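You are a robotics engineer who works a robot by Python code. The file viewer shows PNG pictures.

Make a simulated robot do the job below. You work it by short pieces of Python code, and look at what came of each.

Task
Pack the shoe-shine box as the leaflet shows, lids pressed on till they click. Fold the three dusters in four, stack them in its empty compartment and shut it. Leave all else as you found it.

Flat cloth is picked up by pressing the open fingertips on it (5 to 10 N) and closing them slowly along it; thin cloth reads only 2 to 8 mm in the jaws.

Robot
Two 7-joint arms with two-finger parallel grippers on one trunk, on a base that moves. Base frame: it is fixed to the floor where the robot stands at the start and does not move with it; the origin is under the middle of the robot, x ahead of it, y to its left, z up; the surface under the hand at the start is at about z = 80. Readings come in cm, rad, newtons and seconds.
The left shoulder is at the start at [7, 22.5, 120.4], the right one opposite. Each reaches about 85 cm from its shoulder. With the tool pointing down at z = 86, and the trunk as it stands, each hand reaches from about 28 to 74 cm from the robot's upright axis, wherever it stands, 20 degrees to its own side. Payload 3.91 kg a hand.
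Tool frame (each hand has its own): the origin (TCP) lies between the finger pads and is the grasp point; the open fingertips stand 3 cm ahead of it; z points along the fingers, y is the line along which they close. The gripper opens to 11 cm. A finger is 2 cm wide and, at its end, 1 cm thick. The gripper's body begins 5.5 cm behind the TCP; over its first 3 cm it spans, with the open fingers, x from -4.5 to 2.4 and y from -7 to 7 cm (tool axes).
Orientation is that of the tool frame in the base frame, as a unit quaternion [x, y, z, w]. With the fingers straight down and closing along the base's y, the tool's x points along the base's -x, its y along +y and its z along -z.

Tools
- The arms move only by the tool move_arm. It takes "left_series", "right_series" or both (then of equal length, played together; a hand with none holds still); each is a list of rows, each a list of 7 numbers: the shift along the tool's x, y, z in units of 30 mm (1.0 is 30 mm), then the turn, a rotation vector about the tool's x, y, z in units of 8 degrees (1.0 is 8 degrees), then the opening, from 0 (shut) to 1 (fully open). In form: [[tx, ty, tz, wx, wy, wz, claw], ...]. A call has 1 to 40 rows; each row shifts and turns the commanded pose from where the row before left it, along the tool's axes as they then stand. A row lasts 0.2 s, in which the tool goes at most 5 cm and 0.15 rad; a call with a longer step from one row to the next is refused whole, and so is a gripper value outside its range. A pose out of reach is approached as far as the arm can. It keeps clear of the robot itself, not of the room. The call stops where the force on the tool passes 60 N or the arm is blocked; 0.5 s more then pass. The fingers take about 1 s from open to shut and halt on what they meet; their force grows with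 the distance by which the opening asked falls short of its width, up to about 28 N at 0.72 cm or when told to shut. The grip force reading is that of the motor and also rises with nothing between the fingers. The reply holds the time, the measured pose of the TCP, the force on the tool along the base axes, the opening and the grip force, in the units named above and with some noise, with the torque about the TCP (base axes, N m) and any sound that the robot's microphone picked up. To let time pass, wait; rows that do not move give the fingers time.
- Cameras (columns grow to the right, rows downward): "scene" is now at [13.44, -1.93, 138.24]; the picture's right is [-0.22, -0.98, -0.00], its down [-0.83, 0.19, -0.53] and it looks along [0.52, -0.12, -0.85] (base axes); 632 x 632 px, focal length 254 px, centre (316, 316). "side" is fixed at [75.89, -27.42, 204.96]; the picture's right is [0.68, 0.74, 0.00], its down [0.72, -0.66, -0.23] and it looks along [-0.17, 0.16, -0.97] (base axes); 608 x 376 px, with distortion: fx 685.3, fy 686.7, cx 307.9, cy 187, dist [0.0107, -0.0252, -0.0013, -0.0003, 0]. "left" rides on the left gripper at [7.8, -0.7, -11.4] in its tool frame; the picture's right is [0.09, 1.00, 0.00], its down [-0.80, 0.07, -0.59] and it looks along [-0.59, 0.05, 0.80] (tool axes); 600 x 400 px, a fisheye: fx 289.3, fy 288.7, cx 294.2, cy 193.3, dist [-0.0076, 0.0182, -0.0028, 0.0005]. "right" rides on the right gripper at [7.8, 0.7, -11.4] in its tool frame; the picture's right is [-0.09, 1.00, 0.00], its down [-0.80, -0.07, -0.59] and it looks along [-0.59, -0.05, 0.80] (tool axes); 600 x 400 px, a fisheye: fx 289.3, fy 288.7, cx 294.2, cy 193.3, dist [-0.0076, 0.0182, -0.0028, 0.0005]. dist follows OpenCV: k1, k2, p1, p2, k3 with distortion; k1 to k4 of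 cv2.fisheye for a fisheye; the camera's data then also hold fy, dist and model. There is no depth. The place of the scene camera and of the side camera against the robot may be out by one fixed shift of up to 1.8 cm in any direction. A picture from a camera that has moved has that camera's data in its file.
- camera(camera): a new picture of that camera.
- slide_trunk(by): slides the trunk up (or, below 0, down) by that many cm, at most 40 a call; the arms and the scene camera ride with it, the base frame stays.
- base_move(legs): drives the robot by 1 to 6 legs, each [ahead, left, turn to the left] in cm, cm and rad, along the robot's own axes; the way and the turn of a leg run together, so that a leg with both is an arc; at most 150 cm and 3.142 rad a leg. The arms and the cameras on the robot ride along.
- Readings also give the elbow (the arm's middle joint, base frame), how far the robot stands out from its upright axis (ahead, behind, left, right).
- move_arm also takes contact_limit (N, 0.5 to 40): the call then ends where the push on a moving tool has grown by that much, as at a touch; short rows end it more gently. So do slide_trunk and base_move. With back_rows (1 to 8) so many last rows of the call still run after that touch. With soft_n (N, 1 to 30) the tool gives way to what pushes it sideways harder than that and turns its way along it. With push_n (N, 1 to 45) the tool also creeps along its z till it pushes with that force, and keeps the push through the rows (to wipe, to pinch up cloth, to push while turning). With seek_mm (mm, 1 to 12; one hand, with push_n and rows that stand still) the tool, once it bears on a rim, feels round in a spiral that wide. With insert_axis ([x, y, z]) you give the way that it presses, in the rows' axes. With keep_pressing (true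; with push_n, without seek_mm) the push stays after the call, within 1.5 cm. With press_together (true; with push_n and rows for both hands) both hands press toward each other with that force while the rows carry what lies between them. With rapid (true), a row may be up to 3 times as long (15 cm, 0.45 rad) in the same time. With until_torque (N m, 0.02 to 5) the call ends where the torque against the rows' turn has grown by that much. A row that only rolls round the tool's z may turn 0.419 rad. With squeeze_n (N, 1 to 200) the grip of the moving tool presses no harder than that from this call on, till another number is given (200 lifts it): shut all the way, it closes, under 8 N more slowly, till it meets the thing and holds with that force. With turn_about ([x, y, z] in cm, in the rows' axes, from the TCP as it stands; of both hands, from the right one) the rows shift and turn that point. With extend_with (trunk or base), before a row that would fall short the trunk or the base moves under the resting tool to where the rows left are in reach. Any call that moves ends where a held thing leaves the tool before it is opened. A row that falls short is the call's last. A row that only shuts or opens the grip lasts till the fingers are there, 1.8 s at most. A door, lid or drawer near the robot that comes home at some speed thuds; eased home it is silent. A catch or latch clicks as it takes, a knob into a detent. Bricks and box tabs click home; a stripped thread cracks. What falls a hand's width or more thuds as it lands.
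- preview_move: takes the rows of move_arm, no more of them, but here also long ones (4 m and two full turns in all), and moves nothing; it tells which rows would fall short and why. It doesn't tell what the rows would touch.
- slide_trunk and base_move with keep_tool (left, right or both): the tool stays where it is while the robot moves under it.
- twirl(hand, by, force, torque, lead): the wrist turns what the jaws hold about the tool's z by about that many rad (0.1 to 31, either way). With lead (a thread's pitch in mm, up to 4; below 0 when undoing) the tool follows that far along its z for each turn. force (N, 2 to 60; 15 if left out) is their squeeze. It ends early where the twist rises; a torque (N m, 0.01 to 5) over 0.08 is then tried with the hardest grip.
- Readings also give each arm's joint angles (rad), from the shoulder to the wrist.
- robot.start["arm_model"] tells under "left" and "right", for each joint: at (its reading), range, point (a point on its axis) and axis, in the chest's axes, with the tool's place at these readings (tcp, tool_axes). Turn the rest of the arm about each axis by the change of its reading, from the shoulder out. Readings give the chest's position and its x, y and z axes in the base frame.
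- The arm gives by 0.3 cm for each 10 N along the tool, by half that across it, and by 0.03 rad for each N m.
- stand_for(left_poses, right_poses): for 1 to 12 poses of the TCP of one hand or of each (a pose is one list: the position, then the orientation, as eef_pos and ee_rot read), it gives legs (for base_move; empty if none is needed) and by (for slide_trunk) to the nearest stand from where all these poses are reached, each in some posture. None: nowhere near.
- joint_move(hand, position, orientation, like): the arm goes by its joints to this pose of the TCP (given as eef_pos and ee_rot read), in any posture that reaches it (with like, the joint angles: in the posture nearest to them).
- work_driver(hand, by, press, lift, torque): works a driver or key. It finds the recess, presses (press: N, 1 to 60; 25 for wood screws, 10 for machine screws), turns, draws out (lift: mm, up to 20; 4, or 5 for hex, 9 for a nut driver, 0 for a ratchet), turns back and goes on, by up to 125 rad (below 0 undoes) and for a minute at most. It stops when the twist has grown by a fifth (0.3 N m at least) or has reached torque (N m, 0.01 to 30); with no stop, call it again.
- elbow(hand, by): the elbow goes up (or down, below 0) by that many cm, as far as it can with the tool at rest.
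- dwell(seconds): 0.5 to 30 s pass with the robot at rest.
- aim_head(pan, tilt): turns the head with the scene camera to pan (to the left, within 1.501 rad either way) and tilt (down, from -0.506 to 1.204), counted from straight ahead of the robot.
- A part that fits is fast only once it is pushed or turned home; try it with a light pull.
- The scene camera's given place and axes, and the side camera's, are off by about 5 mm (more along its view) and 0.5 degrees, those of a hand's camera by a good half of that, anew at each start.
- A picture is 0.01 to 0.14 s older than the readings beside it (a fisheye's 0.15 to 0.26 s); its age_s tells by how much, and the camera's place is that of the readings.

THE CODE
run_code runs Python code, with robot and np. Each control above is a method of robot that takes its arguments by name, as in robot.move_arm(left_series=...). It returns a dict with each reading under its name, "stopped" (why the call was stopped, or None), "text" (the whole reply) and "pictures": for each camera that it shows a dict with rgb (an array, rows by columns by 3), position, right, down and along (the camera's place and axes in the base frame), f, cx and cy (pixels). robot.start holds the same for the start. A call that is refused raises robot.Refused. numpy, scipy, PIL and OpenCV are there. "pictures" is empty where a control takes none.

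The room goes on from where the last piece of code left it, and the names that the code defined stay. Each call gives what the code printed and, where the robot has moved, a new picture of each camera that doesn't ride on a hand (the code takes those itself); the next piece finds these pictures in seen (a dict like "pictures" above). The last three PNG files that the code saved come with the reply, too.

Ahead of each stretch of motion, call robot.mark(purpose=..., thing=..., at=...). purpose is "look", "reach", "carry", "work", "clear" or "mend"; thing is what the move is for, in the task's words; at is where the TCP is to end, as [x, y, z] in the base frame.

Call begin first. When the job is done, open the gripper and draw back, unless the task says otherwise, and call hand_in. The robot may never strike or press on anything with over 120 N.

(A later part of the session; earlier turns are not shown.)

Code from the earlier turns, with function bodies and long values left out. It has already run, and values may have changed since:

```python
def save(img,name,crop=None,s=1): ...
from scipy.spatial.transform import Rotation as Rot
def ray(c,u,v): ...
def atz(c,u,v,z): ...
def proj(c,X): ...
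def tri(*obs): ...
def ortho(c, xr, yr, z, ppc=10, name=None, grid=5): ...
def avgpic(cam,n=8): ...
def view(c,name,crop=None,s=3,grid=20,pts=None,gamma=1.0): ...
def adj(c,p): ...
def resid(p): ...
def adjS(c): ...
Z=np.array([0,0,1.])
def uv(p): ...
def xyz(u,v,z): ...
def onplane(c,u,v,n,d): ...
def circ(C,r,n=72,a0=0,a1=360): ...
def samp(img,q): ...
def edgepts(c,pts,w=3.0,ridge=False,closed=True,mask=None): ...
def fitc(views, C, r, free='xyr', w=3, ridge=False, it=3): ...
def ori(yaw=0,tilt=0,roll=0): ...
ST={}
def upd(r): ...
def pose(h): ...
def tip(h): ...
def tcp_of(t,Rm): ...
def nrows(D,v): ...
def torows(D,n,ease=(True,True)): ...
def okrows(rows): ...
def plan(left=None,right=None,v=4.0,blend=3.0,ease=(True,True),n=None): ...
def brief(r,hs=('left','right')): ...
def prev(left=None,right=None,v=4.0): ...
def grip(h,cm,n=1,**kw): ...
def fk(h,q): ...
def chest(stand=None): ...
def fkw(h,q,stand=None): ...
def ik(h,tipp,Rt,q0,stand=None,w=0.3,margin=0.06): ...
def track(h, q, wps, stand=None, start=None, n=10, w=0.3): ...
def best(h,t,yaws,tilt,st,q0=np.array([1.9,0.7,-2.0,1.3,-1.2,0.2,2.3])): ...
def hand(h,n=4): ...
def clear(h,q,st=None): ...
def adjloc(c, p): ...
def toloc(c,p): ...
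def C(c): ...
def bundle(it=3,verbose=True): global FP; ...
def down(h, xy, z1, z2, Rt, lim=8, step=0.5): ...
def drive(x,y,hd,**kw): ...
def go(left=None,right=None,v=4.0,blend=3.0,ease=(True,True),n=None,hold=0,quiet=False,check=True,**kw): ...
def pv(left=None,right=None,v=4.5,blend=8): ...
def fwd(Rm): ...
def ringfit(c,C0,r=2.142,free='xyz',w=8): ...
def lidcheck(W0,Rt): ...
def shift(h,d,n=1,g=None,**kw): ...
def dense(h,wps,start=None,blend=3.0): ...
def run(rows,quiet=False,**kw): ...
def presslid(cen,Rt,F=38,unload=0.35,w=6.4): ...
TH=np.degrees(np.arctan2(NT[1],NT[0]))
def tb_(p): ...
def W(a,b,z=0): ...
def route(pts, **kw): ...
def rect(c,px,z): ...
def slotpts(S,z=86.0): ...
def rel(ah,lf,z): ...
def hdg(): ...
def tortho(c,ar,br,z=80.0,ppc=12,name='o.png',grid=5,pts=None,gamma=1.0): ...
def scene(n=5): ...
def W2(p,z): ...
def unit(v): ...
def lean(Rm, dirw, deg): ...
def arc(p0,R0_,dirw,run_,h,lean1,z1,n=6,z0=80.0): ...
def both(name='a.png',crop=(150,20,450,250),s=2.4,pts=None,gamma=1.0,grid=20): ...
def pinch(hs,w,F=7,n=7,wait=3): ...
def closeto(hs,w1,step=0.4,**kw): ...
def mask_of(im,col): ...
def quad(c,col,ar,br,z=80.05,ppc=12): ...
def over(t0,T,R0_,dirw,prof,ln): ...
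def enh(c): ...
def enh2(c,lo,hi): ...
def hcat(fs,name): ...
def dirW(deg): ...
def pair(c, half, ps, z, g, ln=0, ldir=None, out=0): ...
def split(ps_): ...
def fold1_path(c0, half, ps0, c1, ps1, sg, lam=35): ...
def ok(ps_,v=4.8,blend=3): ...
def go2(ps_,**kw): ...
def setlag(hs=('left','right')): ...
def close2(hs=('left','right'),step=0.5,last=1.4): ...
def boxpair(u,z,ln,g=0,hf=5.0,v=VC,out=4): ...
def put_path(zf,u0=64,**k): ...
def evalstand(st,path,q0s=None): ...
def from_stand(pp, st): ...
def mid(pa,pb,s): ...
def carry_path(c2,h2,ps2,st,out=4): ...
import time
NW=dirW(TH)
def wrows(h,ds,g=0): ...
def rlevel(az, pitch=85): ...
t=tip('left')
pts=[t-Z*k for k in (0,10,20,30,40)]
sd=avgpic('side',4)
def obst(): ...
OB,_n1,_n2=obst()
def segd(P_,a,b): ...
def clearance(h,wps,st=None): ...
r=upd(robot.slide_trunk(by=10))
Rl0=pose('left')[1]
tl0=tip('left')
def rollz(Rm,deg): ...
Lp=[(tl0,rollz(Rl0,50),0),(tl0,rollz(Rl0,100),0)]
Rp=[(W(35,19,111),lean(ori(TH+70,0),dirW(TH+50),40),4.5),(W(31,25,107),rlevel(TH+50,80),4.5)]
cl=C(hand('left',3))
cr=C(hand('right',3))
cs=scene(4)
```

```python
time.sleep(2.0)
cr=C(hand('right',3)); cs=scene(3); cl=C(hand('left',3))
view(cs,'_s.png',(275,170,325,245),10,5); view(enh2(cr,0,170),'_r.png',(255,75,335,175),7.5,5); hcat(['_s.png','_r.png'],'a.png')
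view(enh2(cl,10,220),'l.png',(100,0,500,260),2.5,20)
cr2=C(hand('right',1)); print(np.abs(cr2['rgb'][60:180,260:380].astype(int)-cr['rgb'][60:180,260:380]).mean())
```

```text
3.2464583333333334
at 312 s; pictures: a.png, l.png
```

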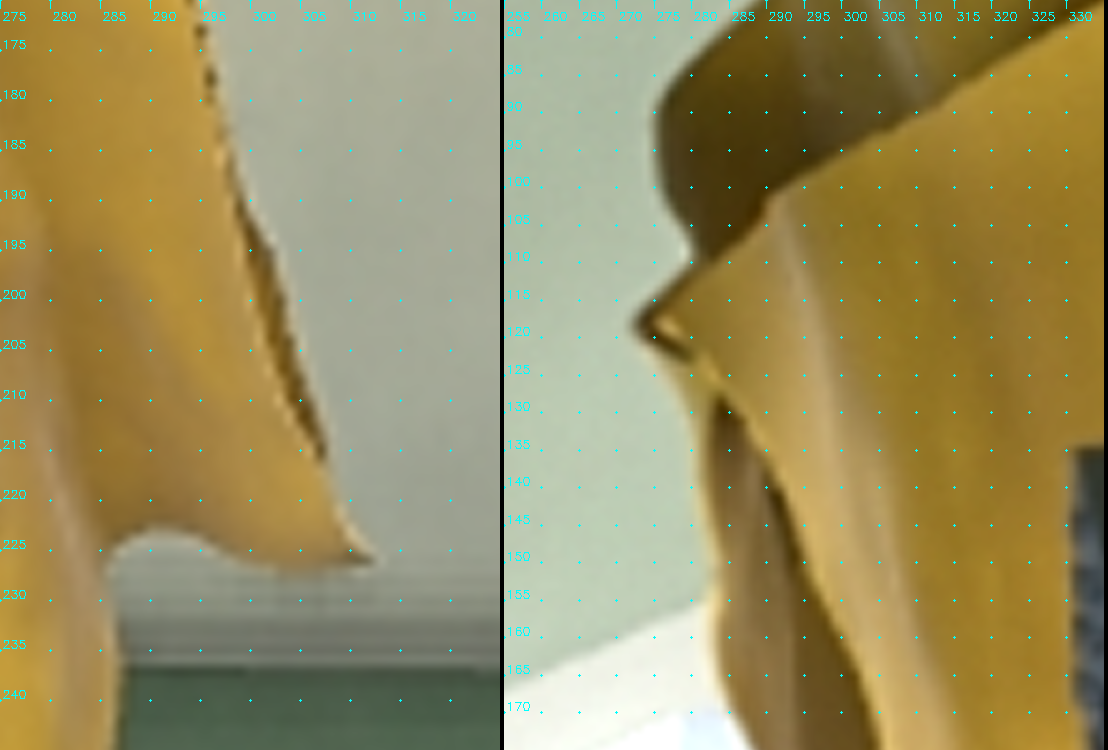

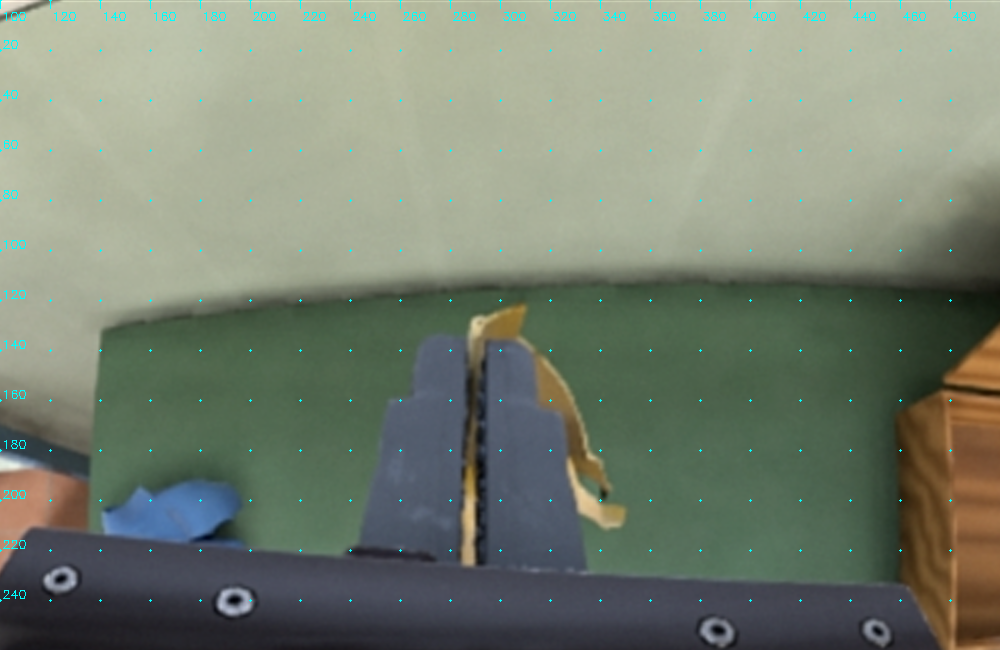

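```python
time.sleep(2.0)
cr=C(hand('right',3)); cs=scene(3); cl=C(hand('left',3))
view(cs,'_s.png',(280,185,325,240),10,5); view(enh2(cr,0,170),'_r.png',(255,85,315,155),8,5); view(enh2(cl,10,220),'_l.png',(315,160,365,225),9,5); hcat(['_s.png','_r.png','_l.png'],'a.png')
print(tri((cs,312.5,226.2),(cr,274.7,118),(cl,350,203)))
```

```text
(array([ 47.56,  47.23, 107.88]), array([0.31, 0.21, 0.21]))
at 312 s; pictures: a.png
```

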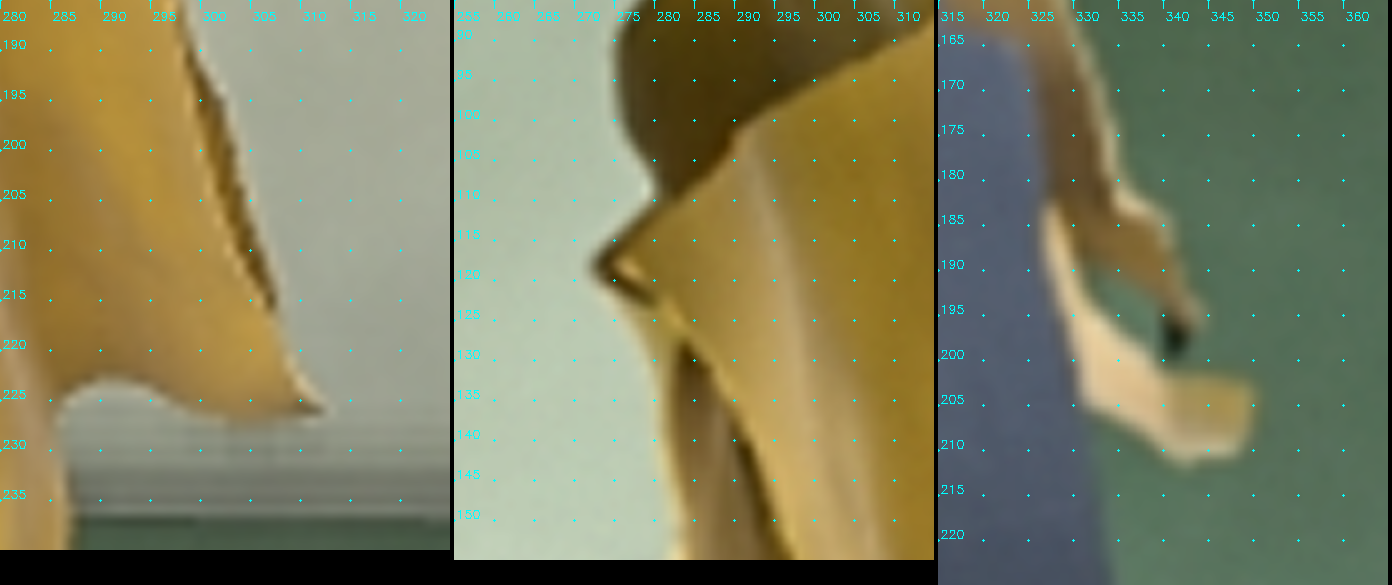

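```python
cr=C(hand('right',6)); cs=scene(6)
view(cs,'_s.png',(275,140,325,240),9,5); view(enh2(cr,0,170),'_r.png',(255,105,345,245),6.5,5); hcat(['_s.png','_r.png'],'a.png')
def poly(p,n=40):
    p=np.array(p,float); s=np.r_[0,np.cumsum(np.linalg.norm(np.diff(p,axis=0),axis=1))]; t=np.linspace(0,s[-1],n)
    return np.c_[np.interp(t,s,p[:,0]),np.interp(t,s,p[:,1])]
def tricurve(c1,p1,c2,p2):
    out=[]
    for u in p1:
        o=[tri((c1,*u),(c2,*v)) for v in poly(p2,80)]; X,e=min(o,key=lambda x:x[1].sum()); out.append(X); print(np.r_[tb_(X)[:2],X[2]].round(1),e)
    return np.array(out)
EB=tricurve(cs,[(312.5,226.2),(309.5,222),(307.3,215.5),(304,209),(301.5,202),(299.5,195),(298,188)],cr,[(274.7,118),(280,122),(285,128),(290,137),(295,149),(300,160),(305,173),(310,190),(314,210)])
print()
EC=tricurve(cs,[(307.5,215),(306,209),(304,202),(302,195),(299,189)],cr,[(272,118),(277,122),(280,128),(281,140),(282,155),(283,165),(288,175),(291,190),(294,210)])
```

```text
[ 41.1  35.  108.2] [0.12 0.12]
[ 42.   35.8 108.6] [0.01 0.01]
[ 40.5  36.2 111.6] [0. 0.]
[ 40.4  36.9 113.3] [0.01 0.01]
[ 40.1  37.3 115.2] [0.01 0.01]
[ 40.   37.6 116.9] [0. 0.]
[ 39.9  37.8 118.5] [0. 0.]

[ 42.5  36.3 110.1] [0.01 0.01]
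[ 42.9  36.6 111.4] [0.01 0.01]
[ 43.3  37.  112.9] [0. 0.]
[ 43.7  37.4 114.3] [0. 0.]
[ 43.6  38.  115.8] [0.01 0.01]
at 312 s; pictures: a.png
```

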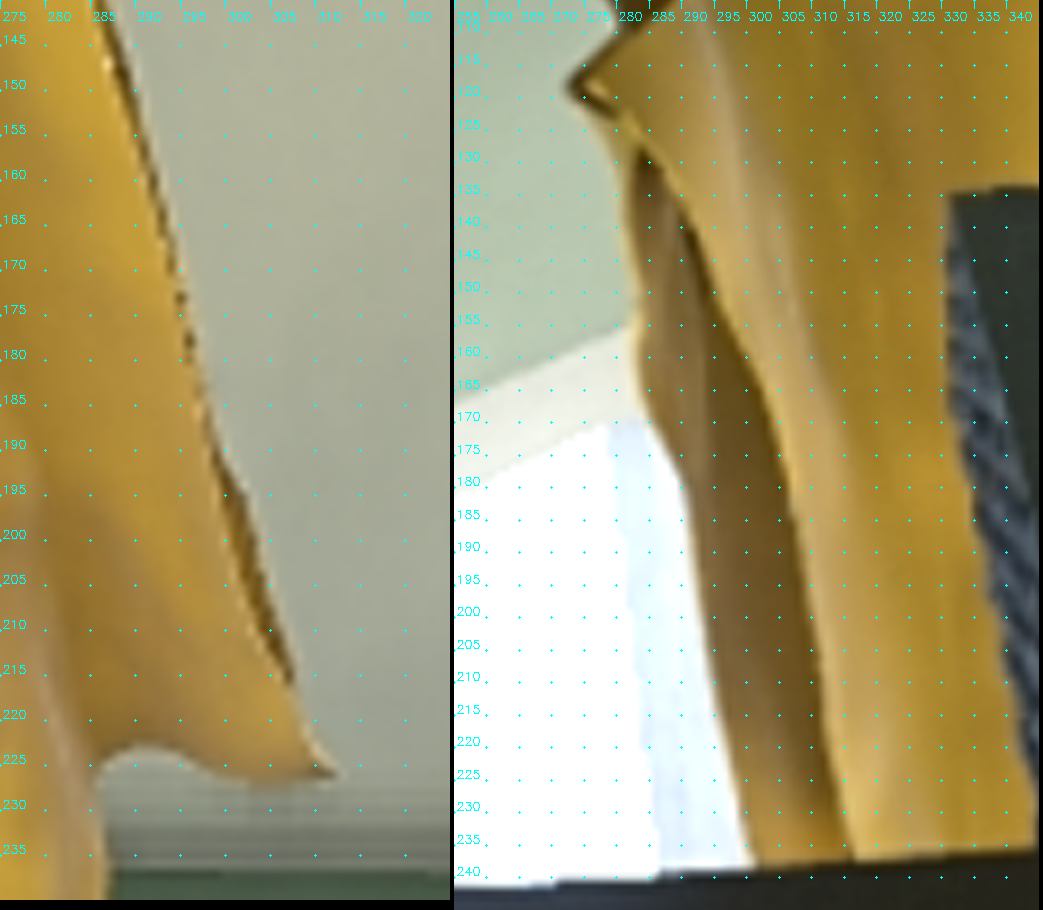

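```python
Rg=rlevel(TH+82,85)
Rp=[(W(35.5,28,111),rlevel(TH+68,83),3.6),(W(38.7,33,113.7),Rg,3.6)]
clearance('right',Rp+[(W(39.8,37.3,109.3),Rg,0)])
go(right=Rp,v=2.5,blend=3)
cr=C(hand('right',3)); cs=scene(3)
view(cs,'_s.png',(275,160,355,260),7,10); view(enh2(cr,0,170),'_r.png',(220,40,360,230),4.5,10,EB); hcat(['_s.png','_r.png'],'a.png')
```

```text
err 0.0 leaflet 8 lid 23 box 17 elbow [  4. -14. 130.] wristz 115 camz 105 q [ 1.5  1.  -2.   1.8  0.3  0.4  1.3]
err 0.0 leaflet 12 lid 20 box 22 elbow [  9.  -9. 129.] wristz 117 camz 107 q [ 1.5  0.8 -2.   1.5  0.3  0.7  1.5]
err 0.0 leaflet 12 lid 21 box 19 elbow [ 12.  -5. 126.] wristz 112 camz 103 q [ 1.4  0.6 -1.9  1.3  0.4  0.7  1.4]
right tip [ 45.38  44.86 113.64] z [-0.1   0.99 -0.09] F [-0.6, 2.0, 0.8] M [-0.37, -0.45, -0.06] w 3.71 g 0.1 elb [26.4, -3.0, 129.2]
t 314.0 stopped None ["right joints allow a turn about the tool's z of: [2.618, -4.887]"]
at 314 s; pictures: scene, side, a.png
```

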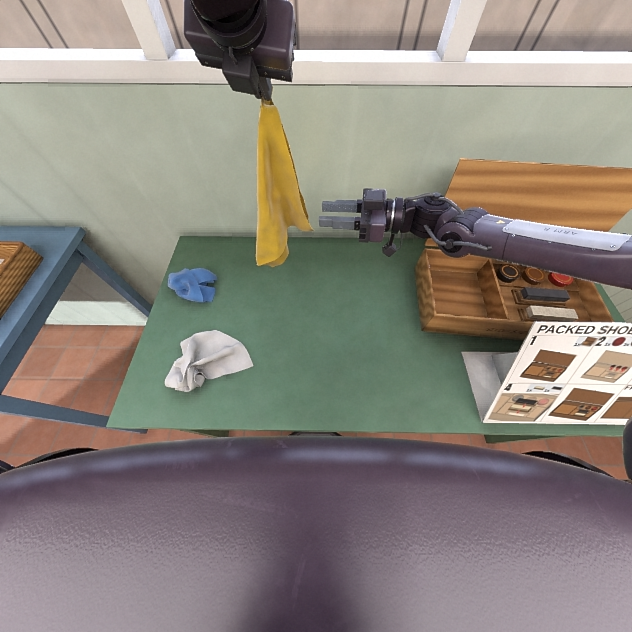

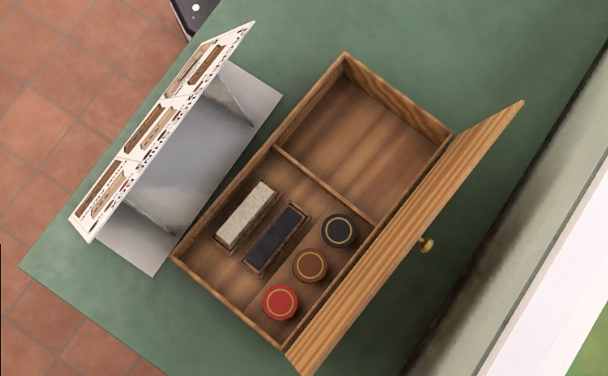

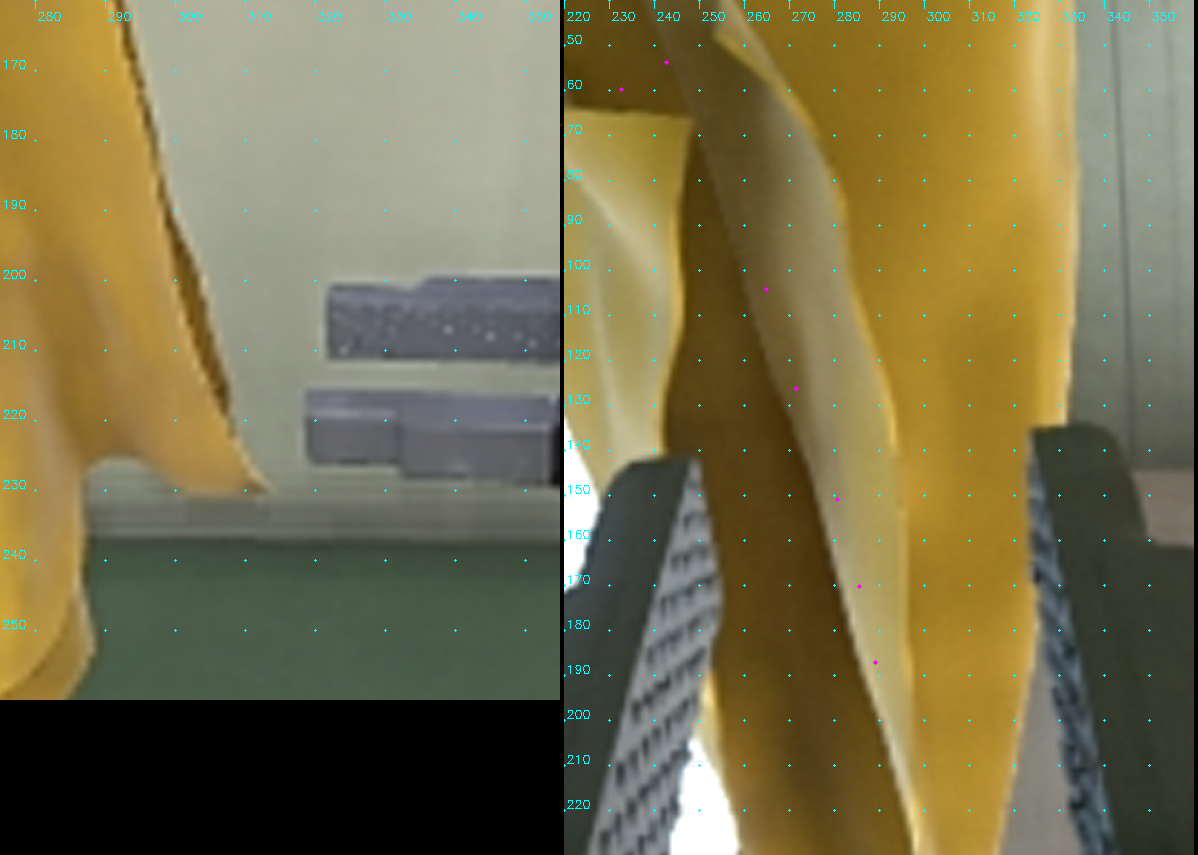

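```python
time.sleep(2.0)
cr=C(hand('right',3)); cs=scene(3); cl=C(hand('left',3))
view(cs,'_s.png',(280,185,330,245),9,5); view(enh2(cr,0,190),'_r.png',(210,0,340,200),4.5,10); view(enh2(cl,10,220),'_l.png',(315,160,385,235),7,5); hcat(['_s.png','_r.png','_l.png'],'a.png')
p,Rm=pose('right'); t=tip('right')
print(proj(cr,np.array([t+Rm[:,2]*4+Rm[:,1]*y for y in (-3,-2,-1,0,1,2)])))
```

```text
[[244.23 129.66]
 [259.08 128.15]
 [274.17 126.74]
 [289.44 125.44]
 [304.79 124.26]
 [320.15 123.21]]
at 314 s; pictures: a.png
```

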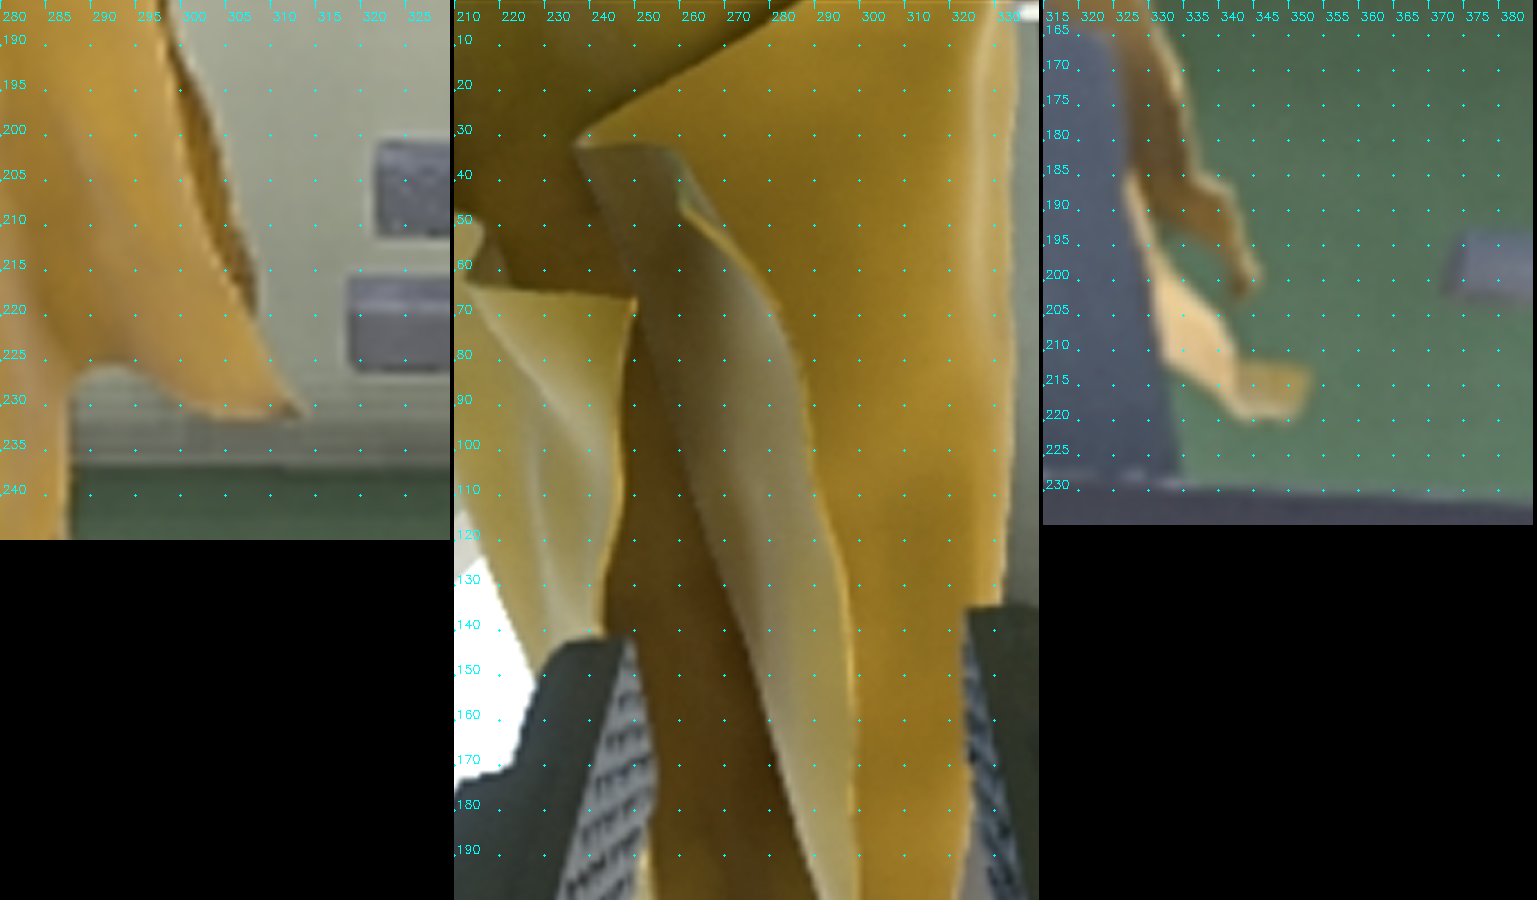

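```python
B,e=tri((cs,313.5,231),(cr,260,45),(cl,353,213)); print(tb_(B),e,Rm.T@(B-t))
t1=t+Rm[:,1]*0.7+Rm[:,2]*5.3
yB=(Rm.T@(B-t))[1]
t2=B+Rm[:,2]*2.6+Z*1.4+Rm[:,1]*0.9
print(tb_(t1),t1[2],tb_(t2),t2[2])
go(right=[(t+Rm[:,1]*0.7+Rm[:,2]*2,Rg,3.6),(t1,Rg,3.6),(t2,Rg,3.6)],v=1.4,blend=1.0)
cr=C(hand('right',3)); cs=scene(3); cl=C(hand('left',3))
view(cs,'_s.png',(270,185,340,255),8,5); view(enh2(cr,0,190),'_r.png',(210,40,360,230),4,10); view(enh2(cl,10,220),'_l.png',(315,160,385,235),7,5); hcat(['_s.png','_r.png','_l.png'],'a.png')
```

```text
[ 39.86  34.64 107.88] [0.27 0.08 0.27] [ 5.58 -0.94  2.22]
[ 38.74  38.37 113.19] 113.18758221809472 [ 39.32  37.33 109.06] 109.06215224620546
right tip [ 44.97  49.17 109.03] z [-0.09  0.99 -0.09] F [-0.1, 2.3, 1.8] M [-0.27, -0.46, 0.01] w 3.71 g 0.0 elb [27.8, 0.9, 126.6]
t 316.5 stopped None ["right joints allow a turn about the tool's z of: [2.793, -4.887]"]
at 317 s; pictures: scene, side, a.png
```

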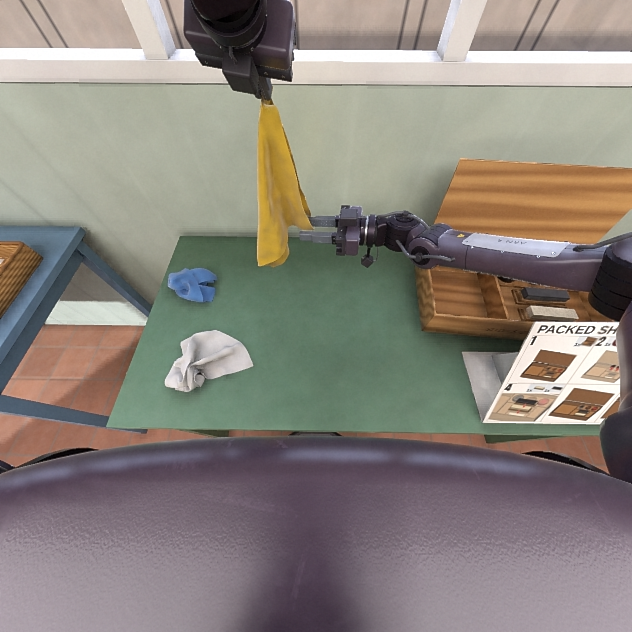

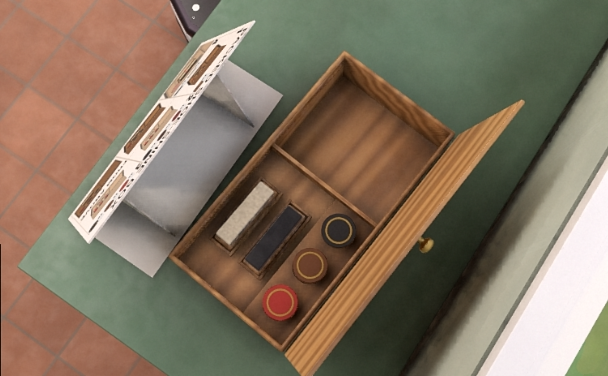

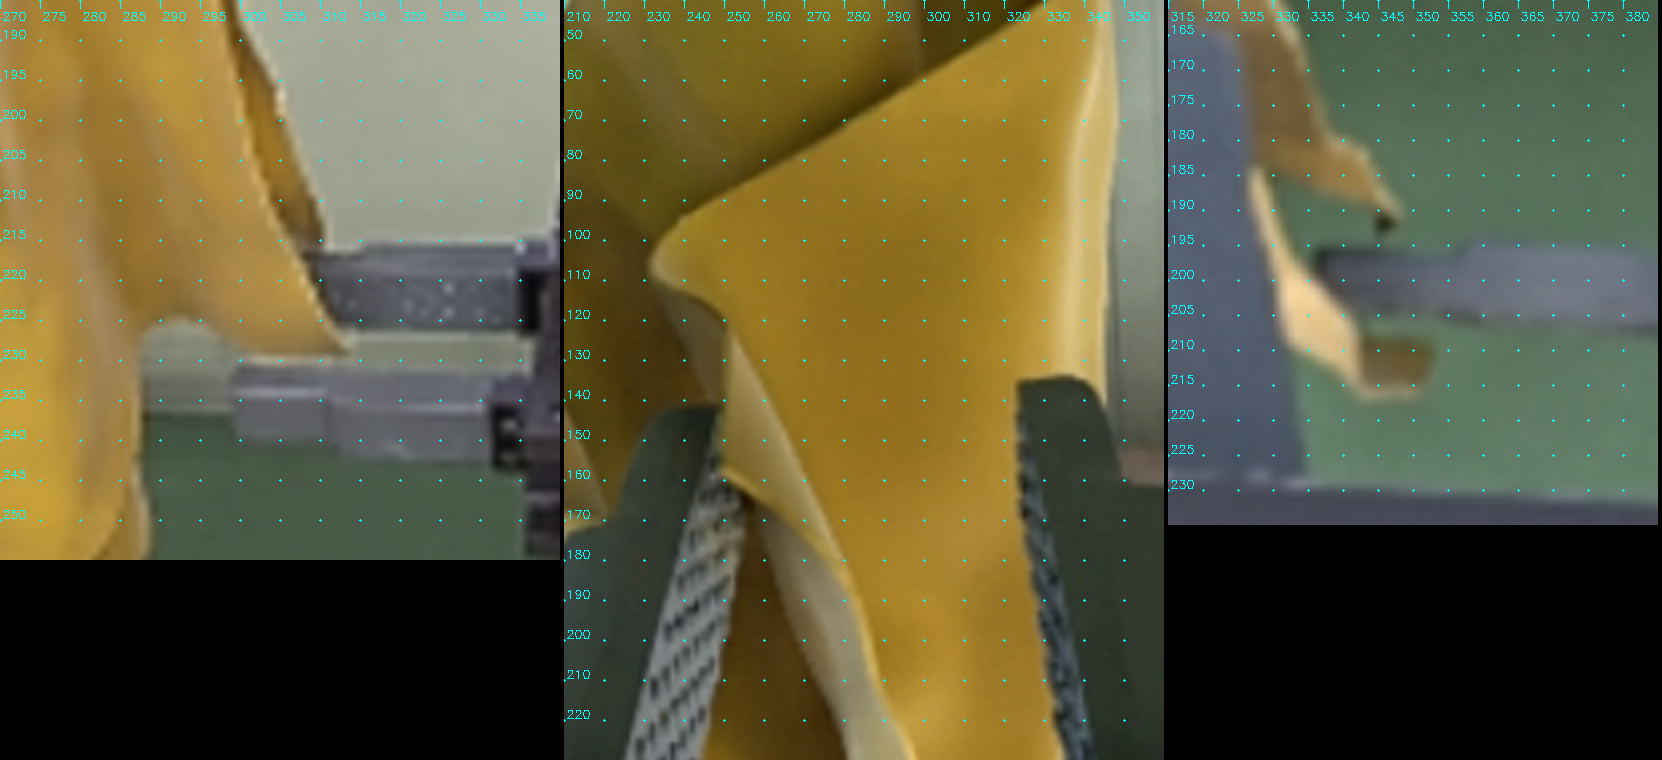

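```python
t=tip('right')
go(right=[(t-Rm[:,1]*0.8,Rg,0)],n=3,ease=(False,False),hold=2)
psY=TH-6; cY=W(44,34,80)
fin=pair(cY,13.4,psY,123,0,35)
Lp=[(W(43,46,131),rollz(Rl0,66),0),(W(44.5,47.8,127),lean(rollz(Rl0,33),NW,-5),0),fin[0]]
Rp=[(W(40.5,31,113),lean(rlevel(TH+83,58),NW,10),0),(W(42,24.8,118.5),lean(rlevel(TH+84,28),NW,22),0),fin[1]]
clearance('right',Rp)
robot.mark(purpose='mend',thing='yellow duster (spread it by two corners)',at=list(tcp_of(*fin[1][:2])))
go(left=Lp,right=Rp,v=2.5,blend=4,hold=2)
cs=scene(3); view(cs,'s.png',(210,90,420,310),4,0)
cl,cr=both('a.png',(100,0,500,260),2.1)
```

```text
right tip [ 45.8   49.26 109.02] z [-0.09  0.99 -0.09] F [-0.4, 2.6, 1.1] M [-0.23, -0.42, -0.01] w 0.2 g 28.1 elb [28.0, 1.4, 126.3]
t 317.6 stopped None ["right joints allow a turn about the tool's z of: [2.793, -4.887]"]
err 0.0 leaflet 22 lid 20 box 25 elbow [ 10.  -8. 138.] wristz 127 camz 114 q [ 1.9  0.7 -2.2  1.6 -0.1  0.6  1.3]
err 0.0 leaflet 32 lid 23 box 34 elbow [  7.  -5. 148.] wristz 141 camz 126 q [ 2.3  0.6 -2.3  1.7 -0.5  0.4  1.3]
err 0.0 leaflet 36 lid 26 box 38 elbow [  5.   3. 155.] wristz 146 camz 135 q [ 2.5  0.3 -2.4  1.7 -0.9  0.2  1.4]
left tip [ 48.61  60.35 123.  ] z [ 0.57  0.08 -0.82] F [-0.6, -4.0, -0.6] M [0.23, -0.14, 0.29] w 0.24 g 27.7 elb [7.3, 73.7, 147.2]
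right tip [ 52.08  33.9  122.99] z [ 0.57  0.08 -0.82] F [-0.6, 5.2, -0.4] M [-0.11, 0.03, -0.19] w 0.19 g 28.2 elb [21.6, 6.3, 152.3]
t 323.0 stopped None ["left joints allow a turn about the tool's z of: [4.189, -2.269]", "right joints allow a turn about the tool's z of: [1.745, -4.538]"]
at 323 s; pictures: scene, side, s.png, a.png
```

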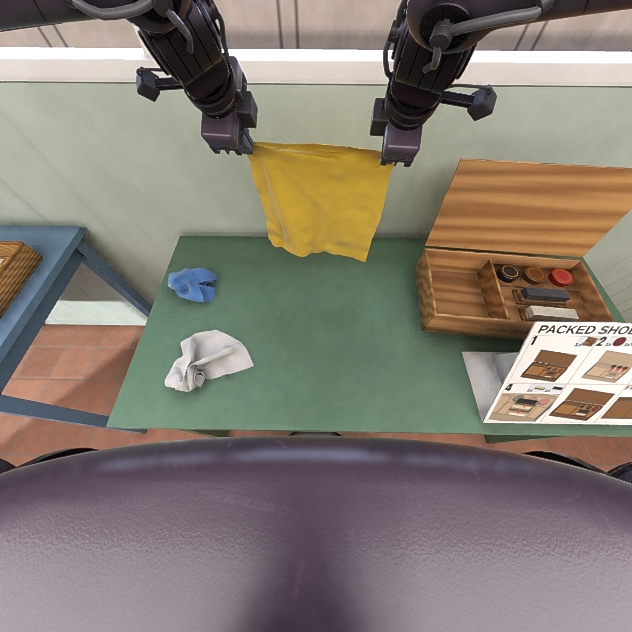

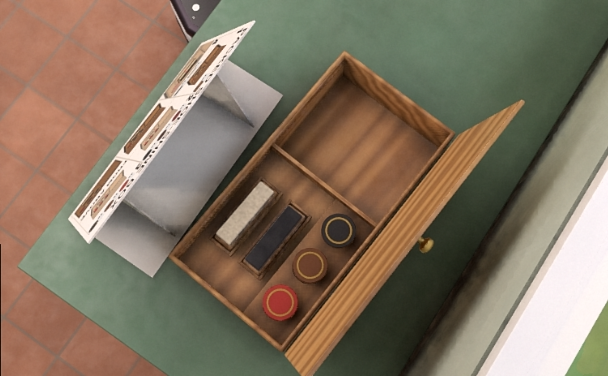

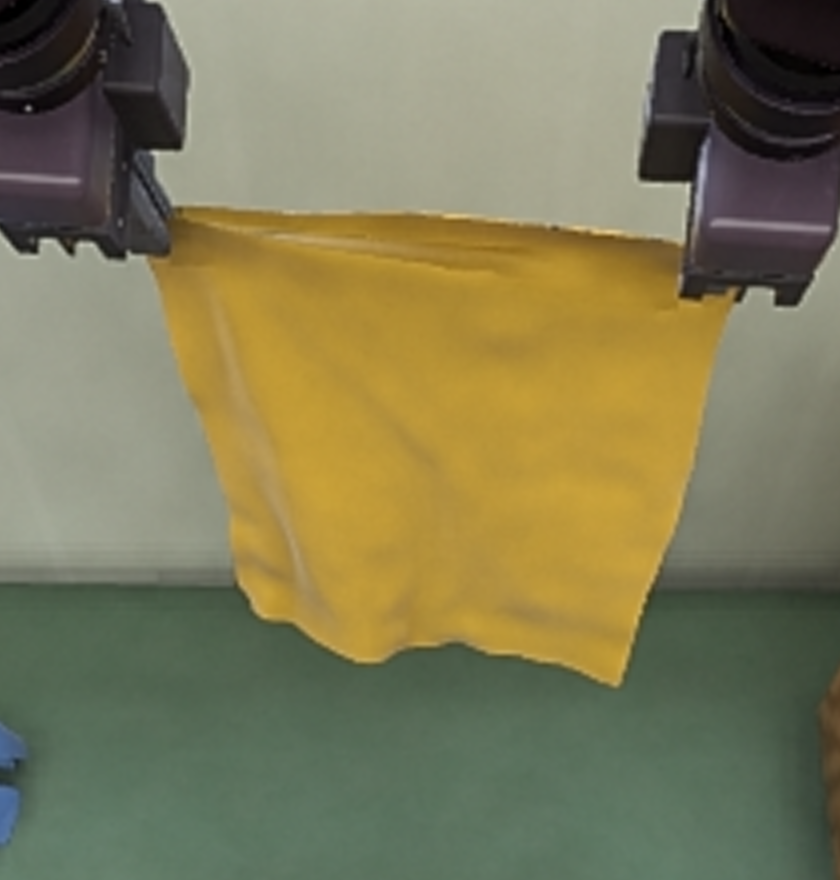

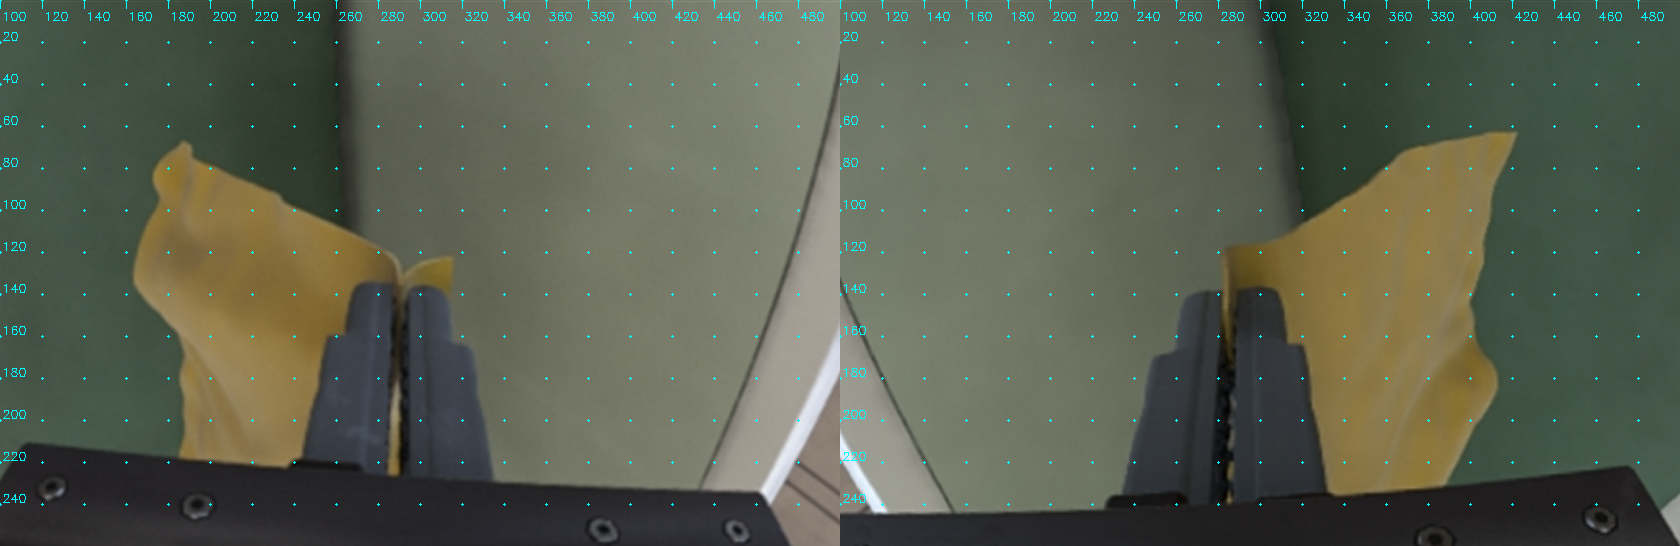

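```python
r=upd(robot.slide_trunk(by=-10))
dY=dirW(psY)
lay=[pair(cY+dY*x,13.25,psY,z,0,l) for x,z,l in ((1,107.5,32),(-7,100,28),(-18,91,20),(-30,81.3,14))]
rel_=[pair(cY-dY*32.5,13.25,psY,84.5,2.5,8),pair(cY-dY*29,12.5,psY,88.5,4.5,0),pair(cY-dY*18,11.8,psY,88,5.4,0)]
print(ok(lay+rel_,v=2.5))
go2(lay,v=2.2,blend=5)
robot.mark(purpose='clear',thing='yellow duster',at=list(tcp_of(*rel_[-1][0][:2])))
run({'left_series':[[0,0,0,0,0,0,1.8/11]],'right_series':[[0,0,0,0,0,0,1.8/11]]},quiet=True)
go2(rel_,v=3,blend=3)
cl=C(hand('left',3)); cr=C(hand('right',3)); cs=scene()
tortho(cs,(4,50),(8,58),80.0,15,'s.png')
tortho(cl,(6,46),(28,56),80.1,20,'_l.png',grid=2); tortho(cr,(6,46),(12,40),80.1,20,'_r.png',grid=2); hcat(['_l.png','_r.png'],'a.png')
```

```text
OK
left tip [18.99 56.07 81.15] z [ 0.24  0.03 -0.97] F [-0.3, -1.5, 1.9] M [0.21, 0.17, 0.03] w 0.24 g 28.5 elb [5.5, 80.5, 122.8]
right tip [22.44 29.85 81.01] z [ 0.24  0.03 -0.97] F [-0.9, 4.0, 0.8] M [-0.38, -0.16, -0.1] w 0.19 g 28.0 elb [29.9, 10.4, 126.3]
t 331.2 stopped None ["left joints allow a turn about the tool's z of: [4.363, -1.92]", "right joints allow a turn about the tool's z of: [1.222, -5.061]"]
left tip [30.92 56.32 88.05] z [ 0.01  0.   -1.  ] F [-1.3, -1.9, 0.8] M [0.34, -0.12, -0.01] w 5.46 g 0.1 elb [11.1, 75.3, 127.0]
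right tip [33.99 33.04 88.05] z [ 0.01  0.   -1.  ] F [-1.6, -0.1, 0.1] M [0.18, -0.21, -0.04] w 5.41 g 0.1 elb [28.7, 7.6, 130.6]
t 334.4 stopped None ["left joints allow a turn about the tool's z of: [4.189, -1.92]", "right joints allow a turn about the tool's z of: [1.571, -4.712]"]
at 334 s; pictures: scene, side, s.png, a.png
```

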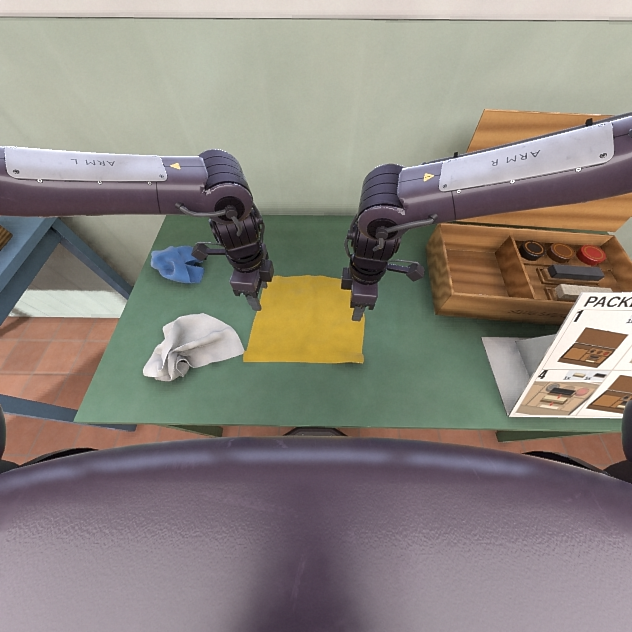

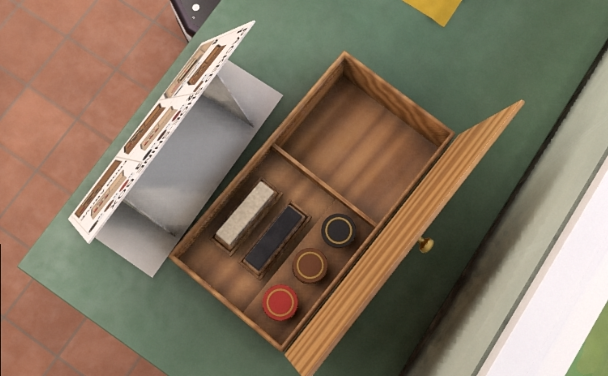

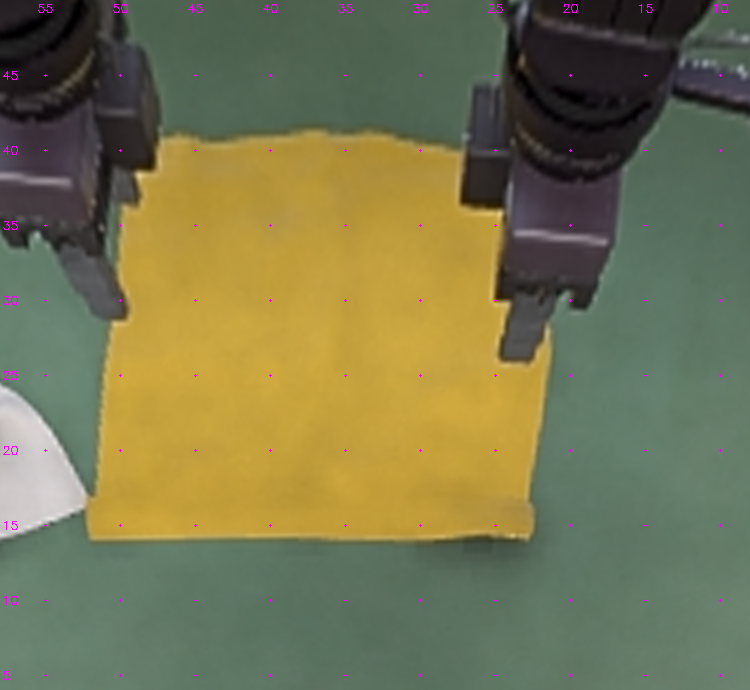

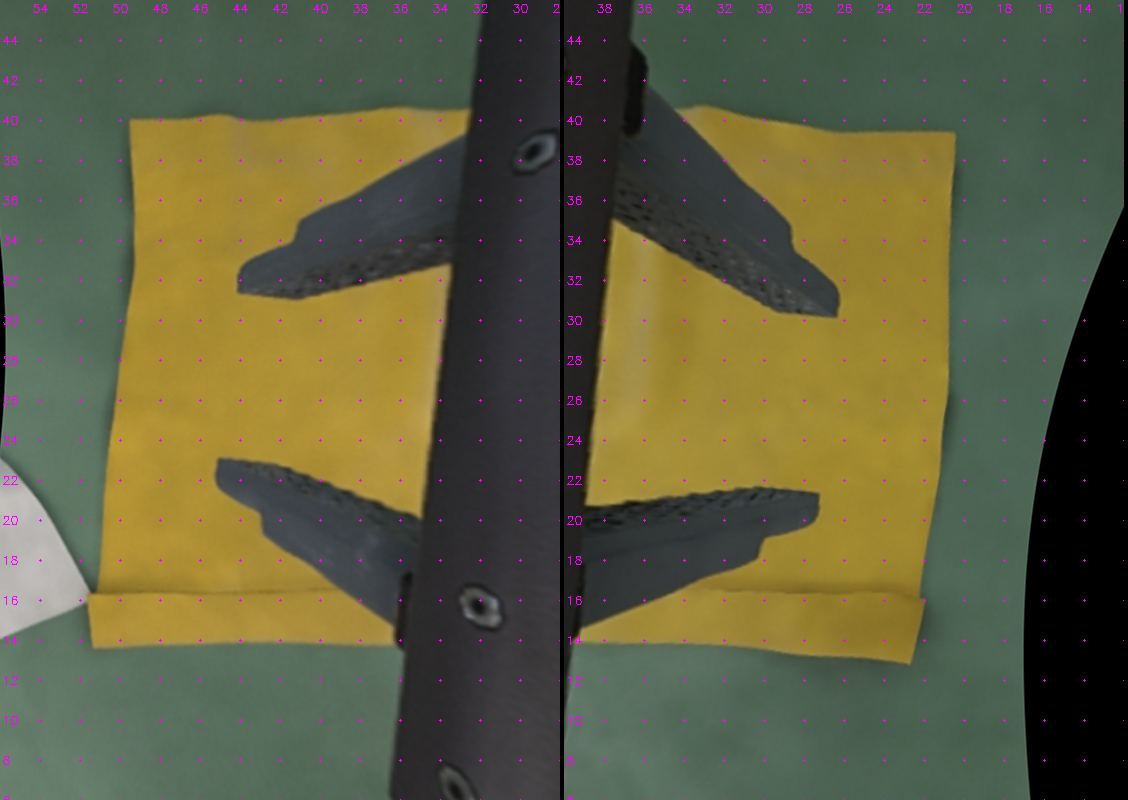

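```python
ml=W(25.35,47.1,80); mr=W(24.65,24.2,80); c0=(ml+mr)/2; half=np.linalg.norm(ml-mr)/2
ps0=np.degrees(np.arctan2(*(ml-mr)[1::-1]))-90; ps1=52.6; c1=W(38,38,80)
up,dn=fold1_path(c0,half,ps0,c1,ps1,-1,35)
print(ps0,half,ok([pair(c0,half,ps0,81,0)]+up+dn))
robot.mark(purpose='reach',thing='yellow duster (middle line)',at=list(tcp_of(*pair(c0,half,ps0,80,4.7)[0][:2])))
go2([pair(c0,half,ps0,82.5,4.7),pair(c0,half,ps0,79.97,4.7)],v=2.2,blend=1.5)
close2(step=0.6)
cl,cr=both('a.png',(170,40,430,250),3.2)
```

```text
11.736155320130692 11.455348095976829 OK
left tip [29.11 55.41 80.14] z [ 0.  0. -1.] F [0.0, -1.9, 4.6] M [0.3, 0.08, -0.08] w 4.66 g 0.1 elb [12.2, 74.7, 122.7]
right tip [33.73 33.04 80.16] z [ 0. -0. -1.] F [0.5, 2.6, 3.6] M [-0.39, -0.23, -0.06] w 4.69 g 0.0 elb [29.9, 9.8, 126.3]
t 336.0 stopped None ["left joints allow a turn about the tool's z of: [4.363, -1.92]", "right joints allow a turn about the tool's z of: [1.745, -4.538]"]
left tip [29.2  55.39 80.14] z [-0.  0. -1.] F [-2.5, -1.7, 6.0] M [0.31, -0.13, -0.02] w 0.44 g 2.7 elb [12.3, 74.6, 122.7]
right tip [33.8  33.02 80.16] z [ 0. -0. -1.] F [-0.7, 2.8, 4.5] M [-0.08, -0.18, 0.04] w 0.44 g 4.4 elb [29.9, 9.7, 126.3]
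t 343.7 stopped None ["left joints allow a turn about the tool's z of: [4.363, -1.92]", "right joints allow a turn about the tool's z of: [1.745, -4.538]"]
at 344 s; pictures: scene, side, a.png
```

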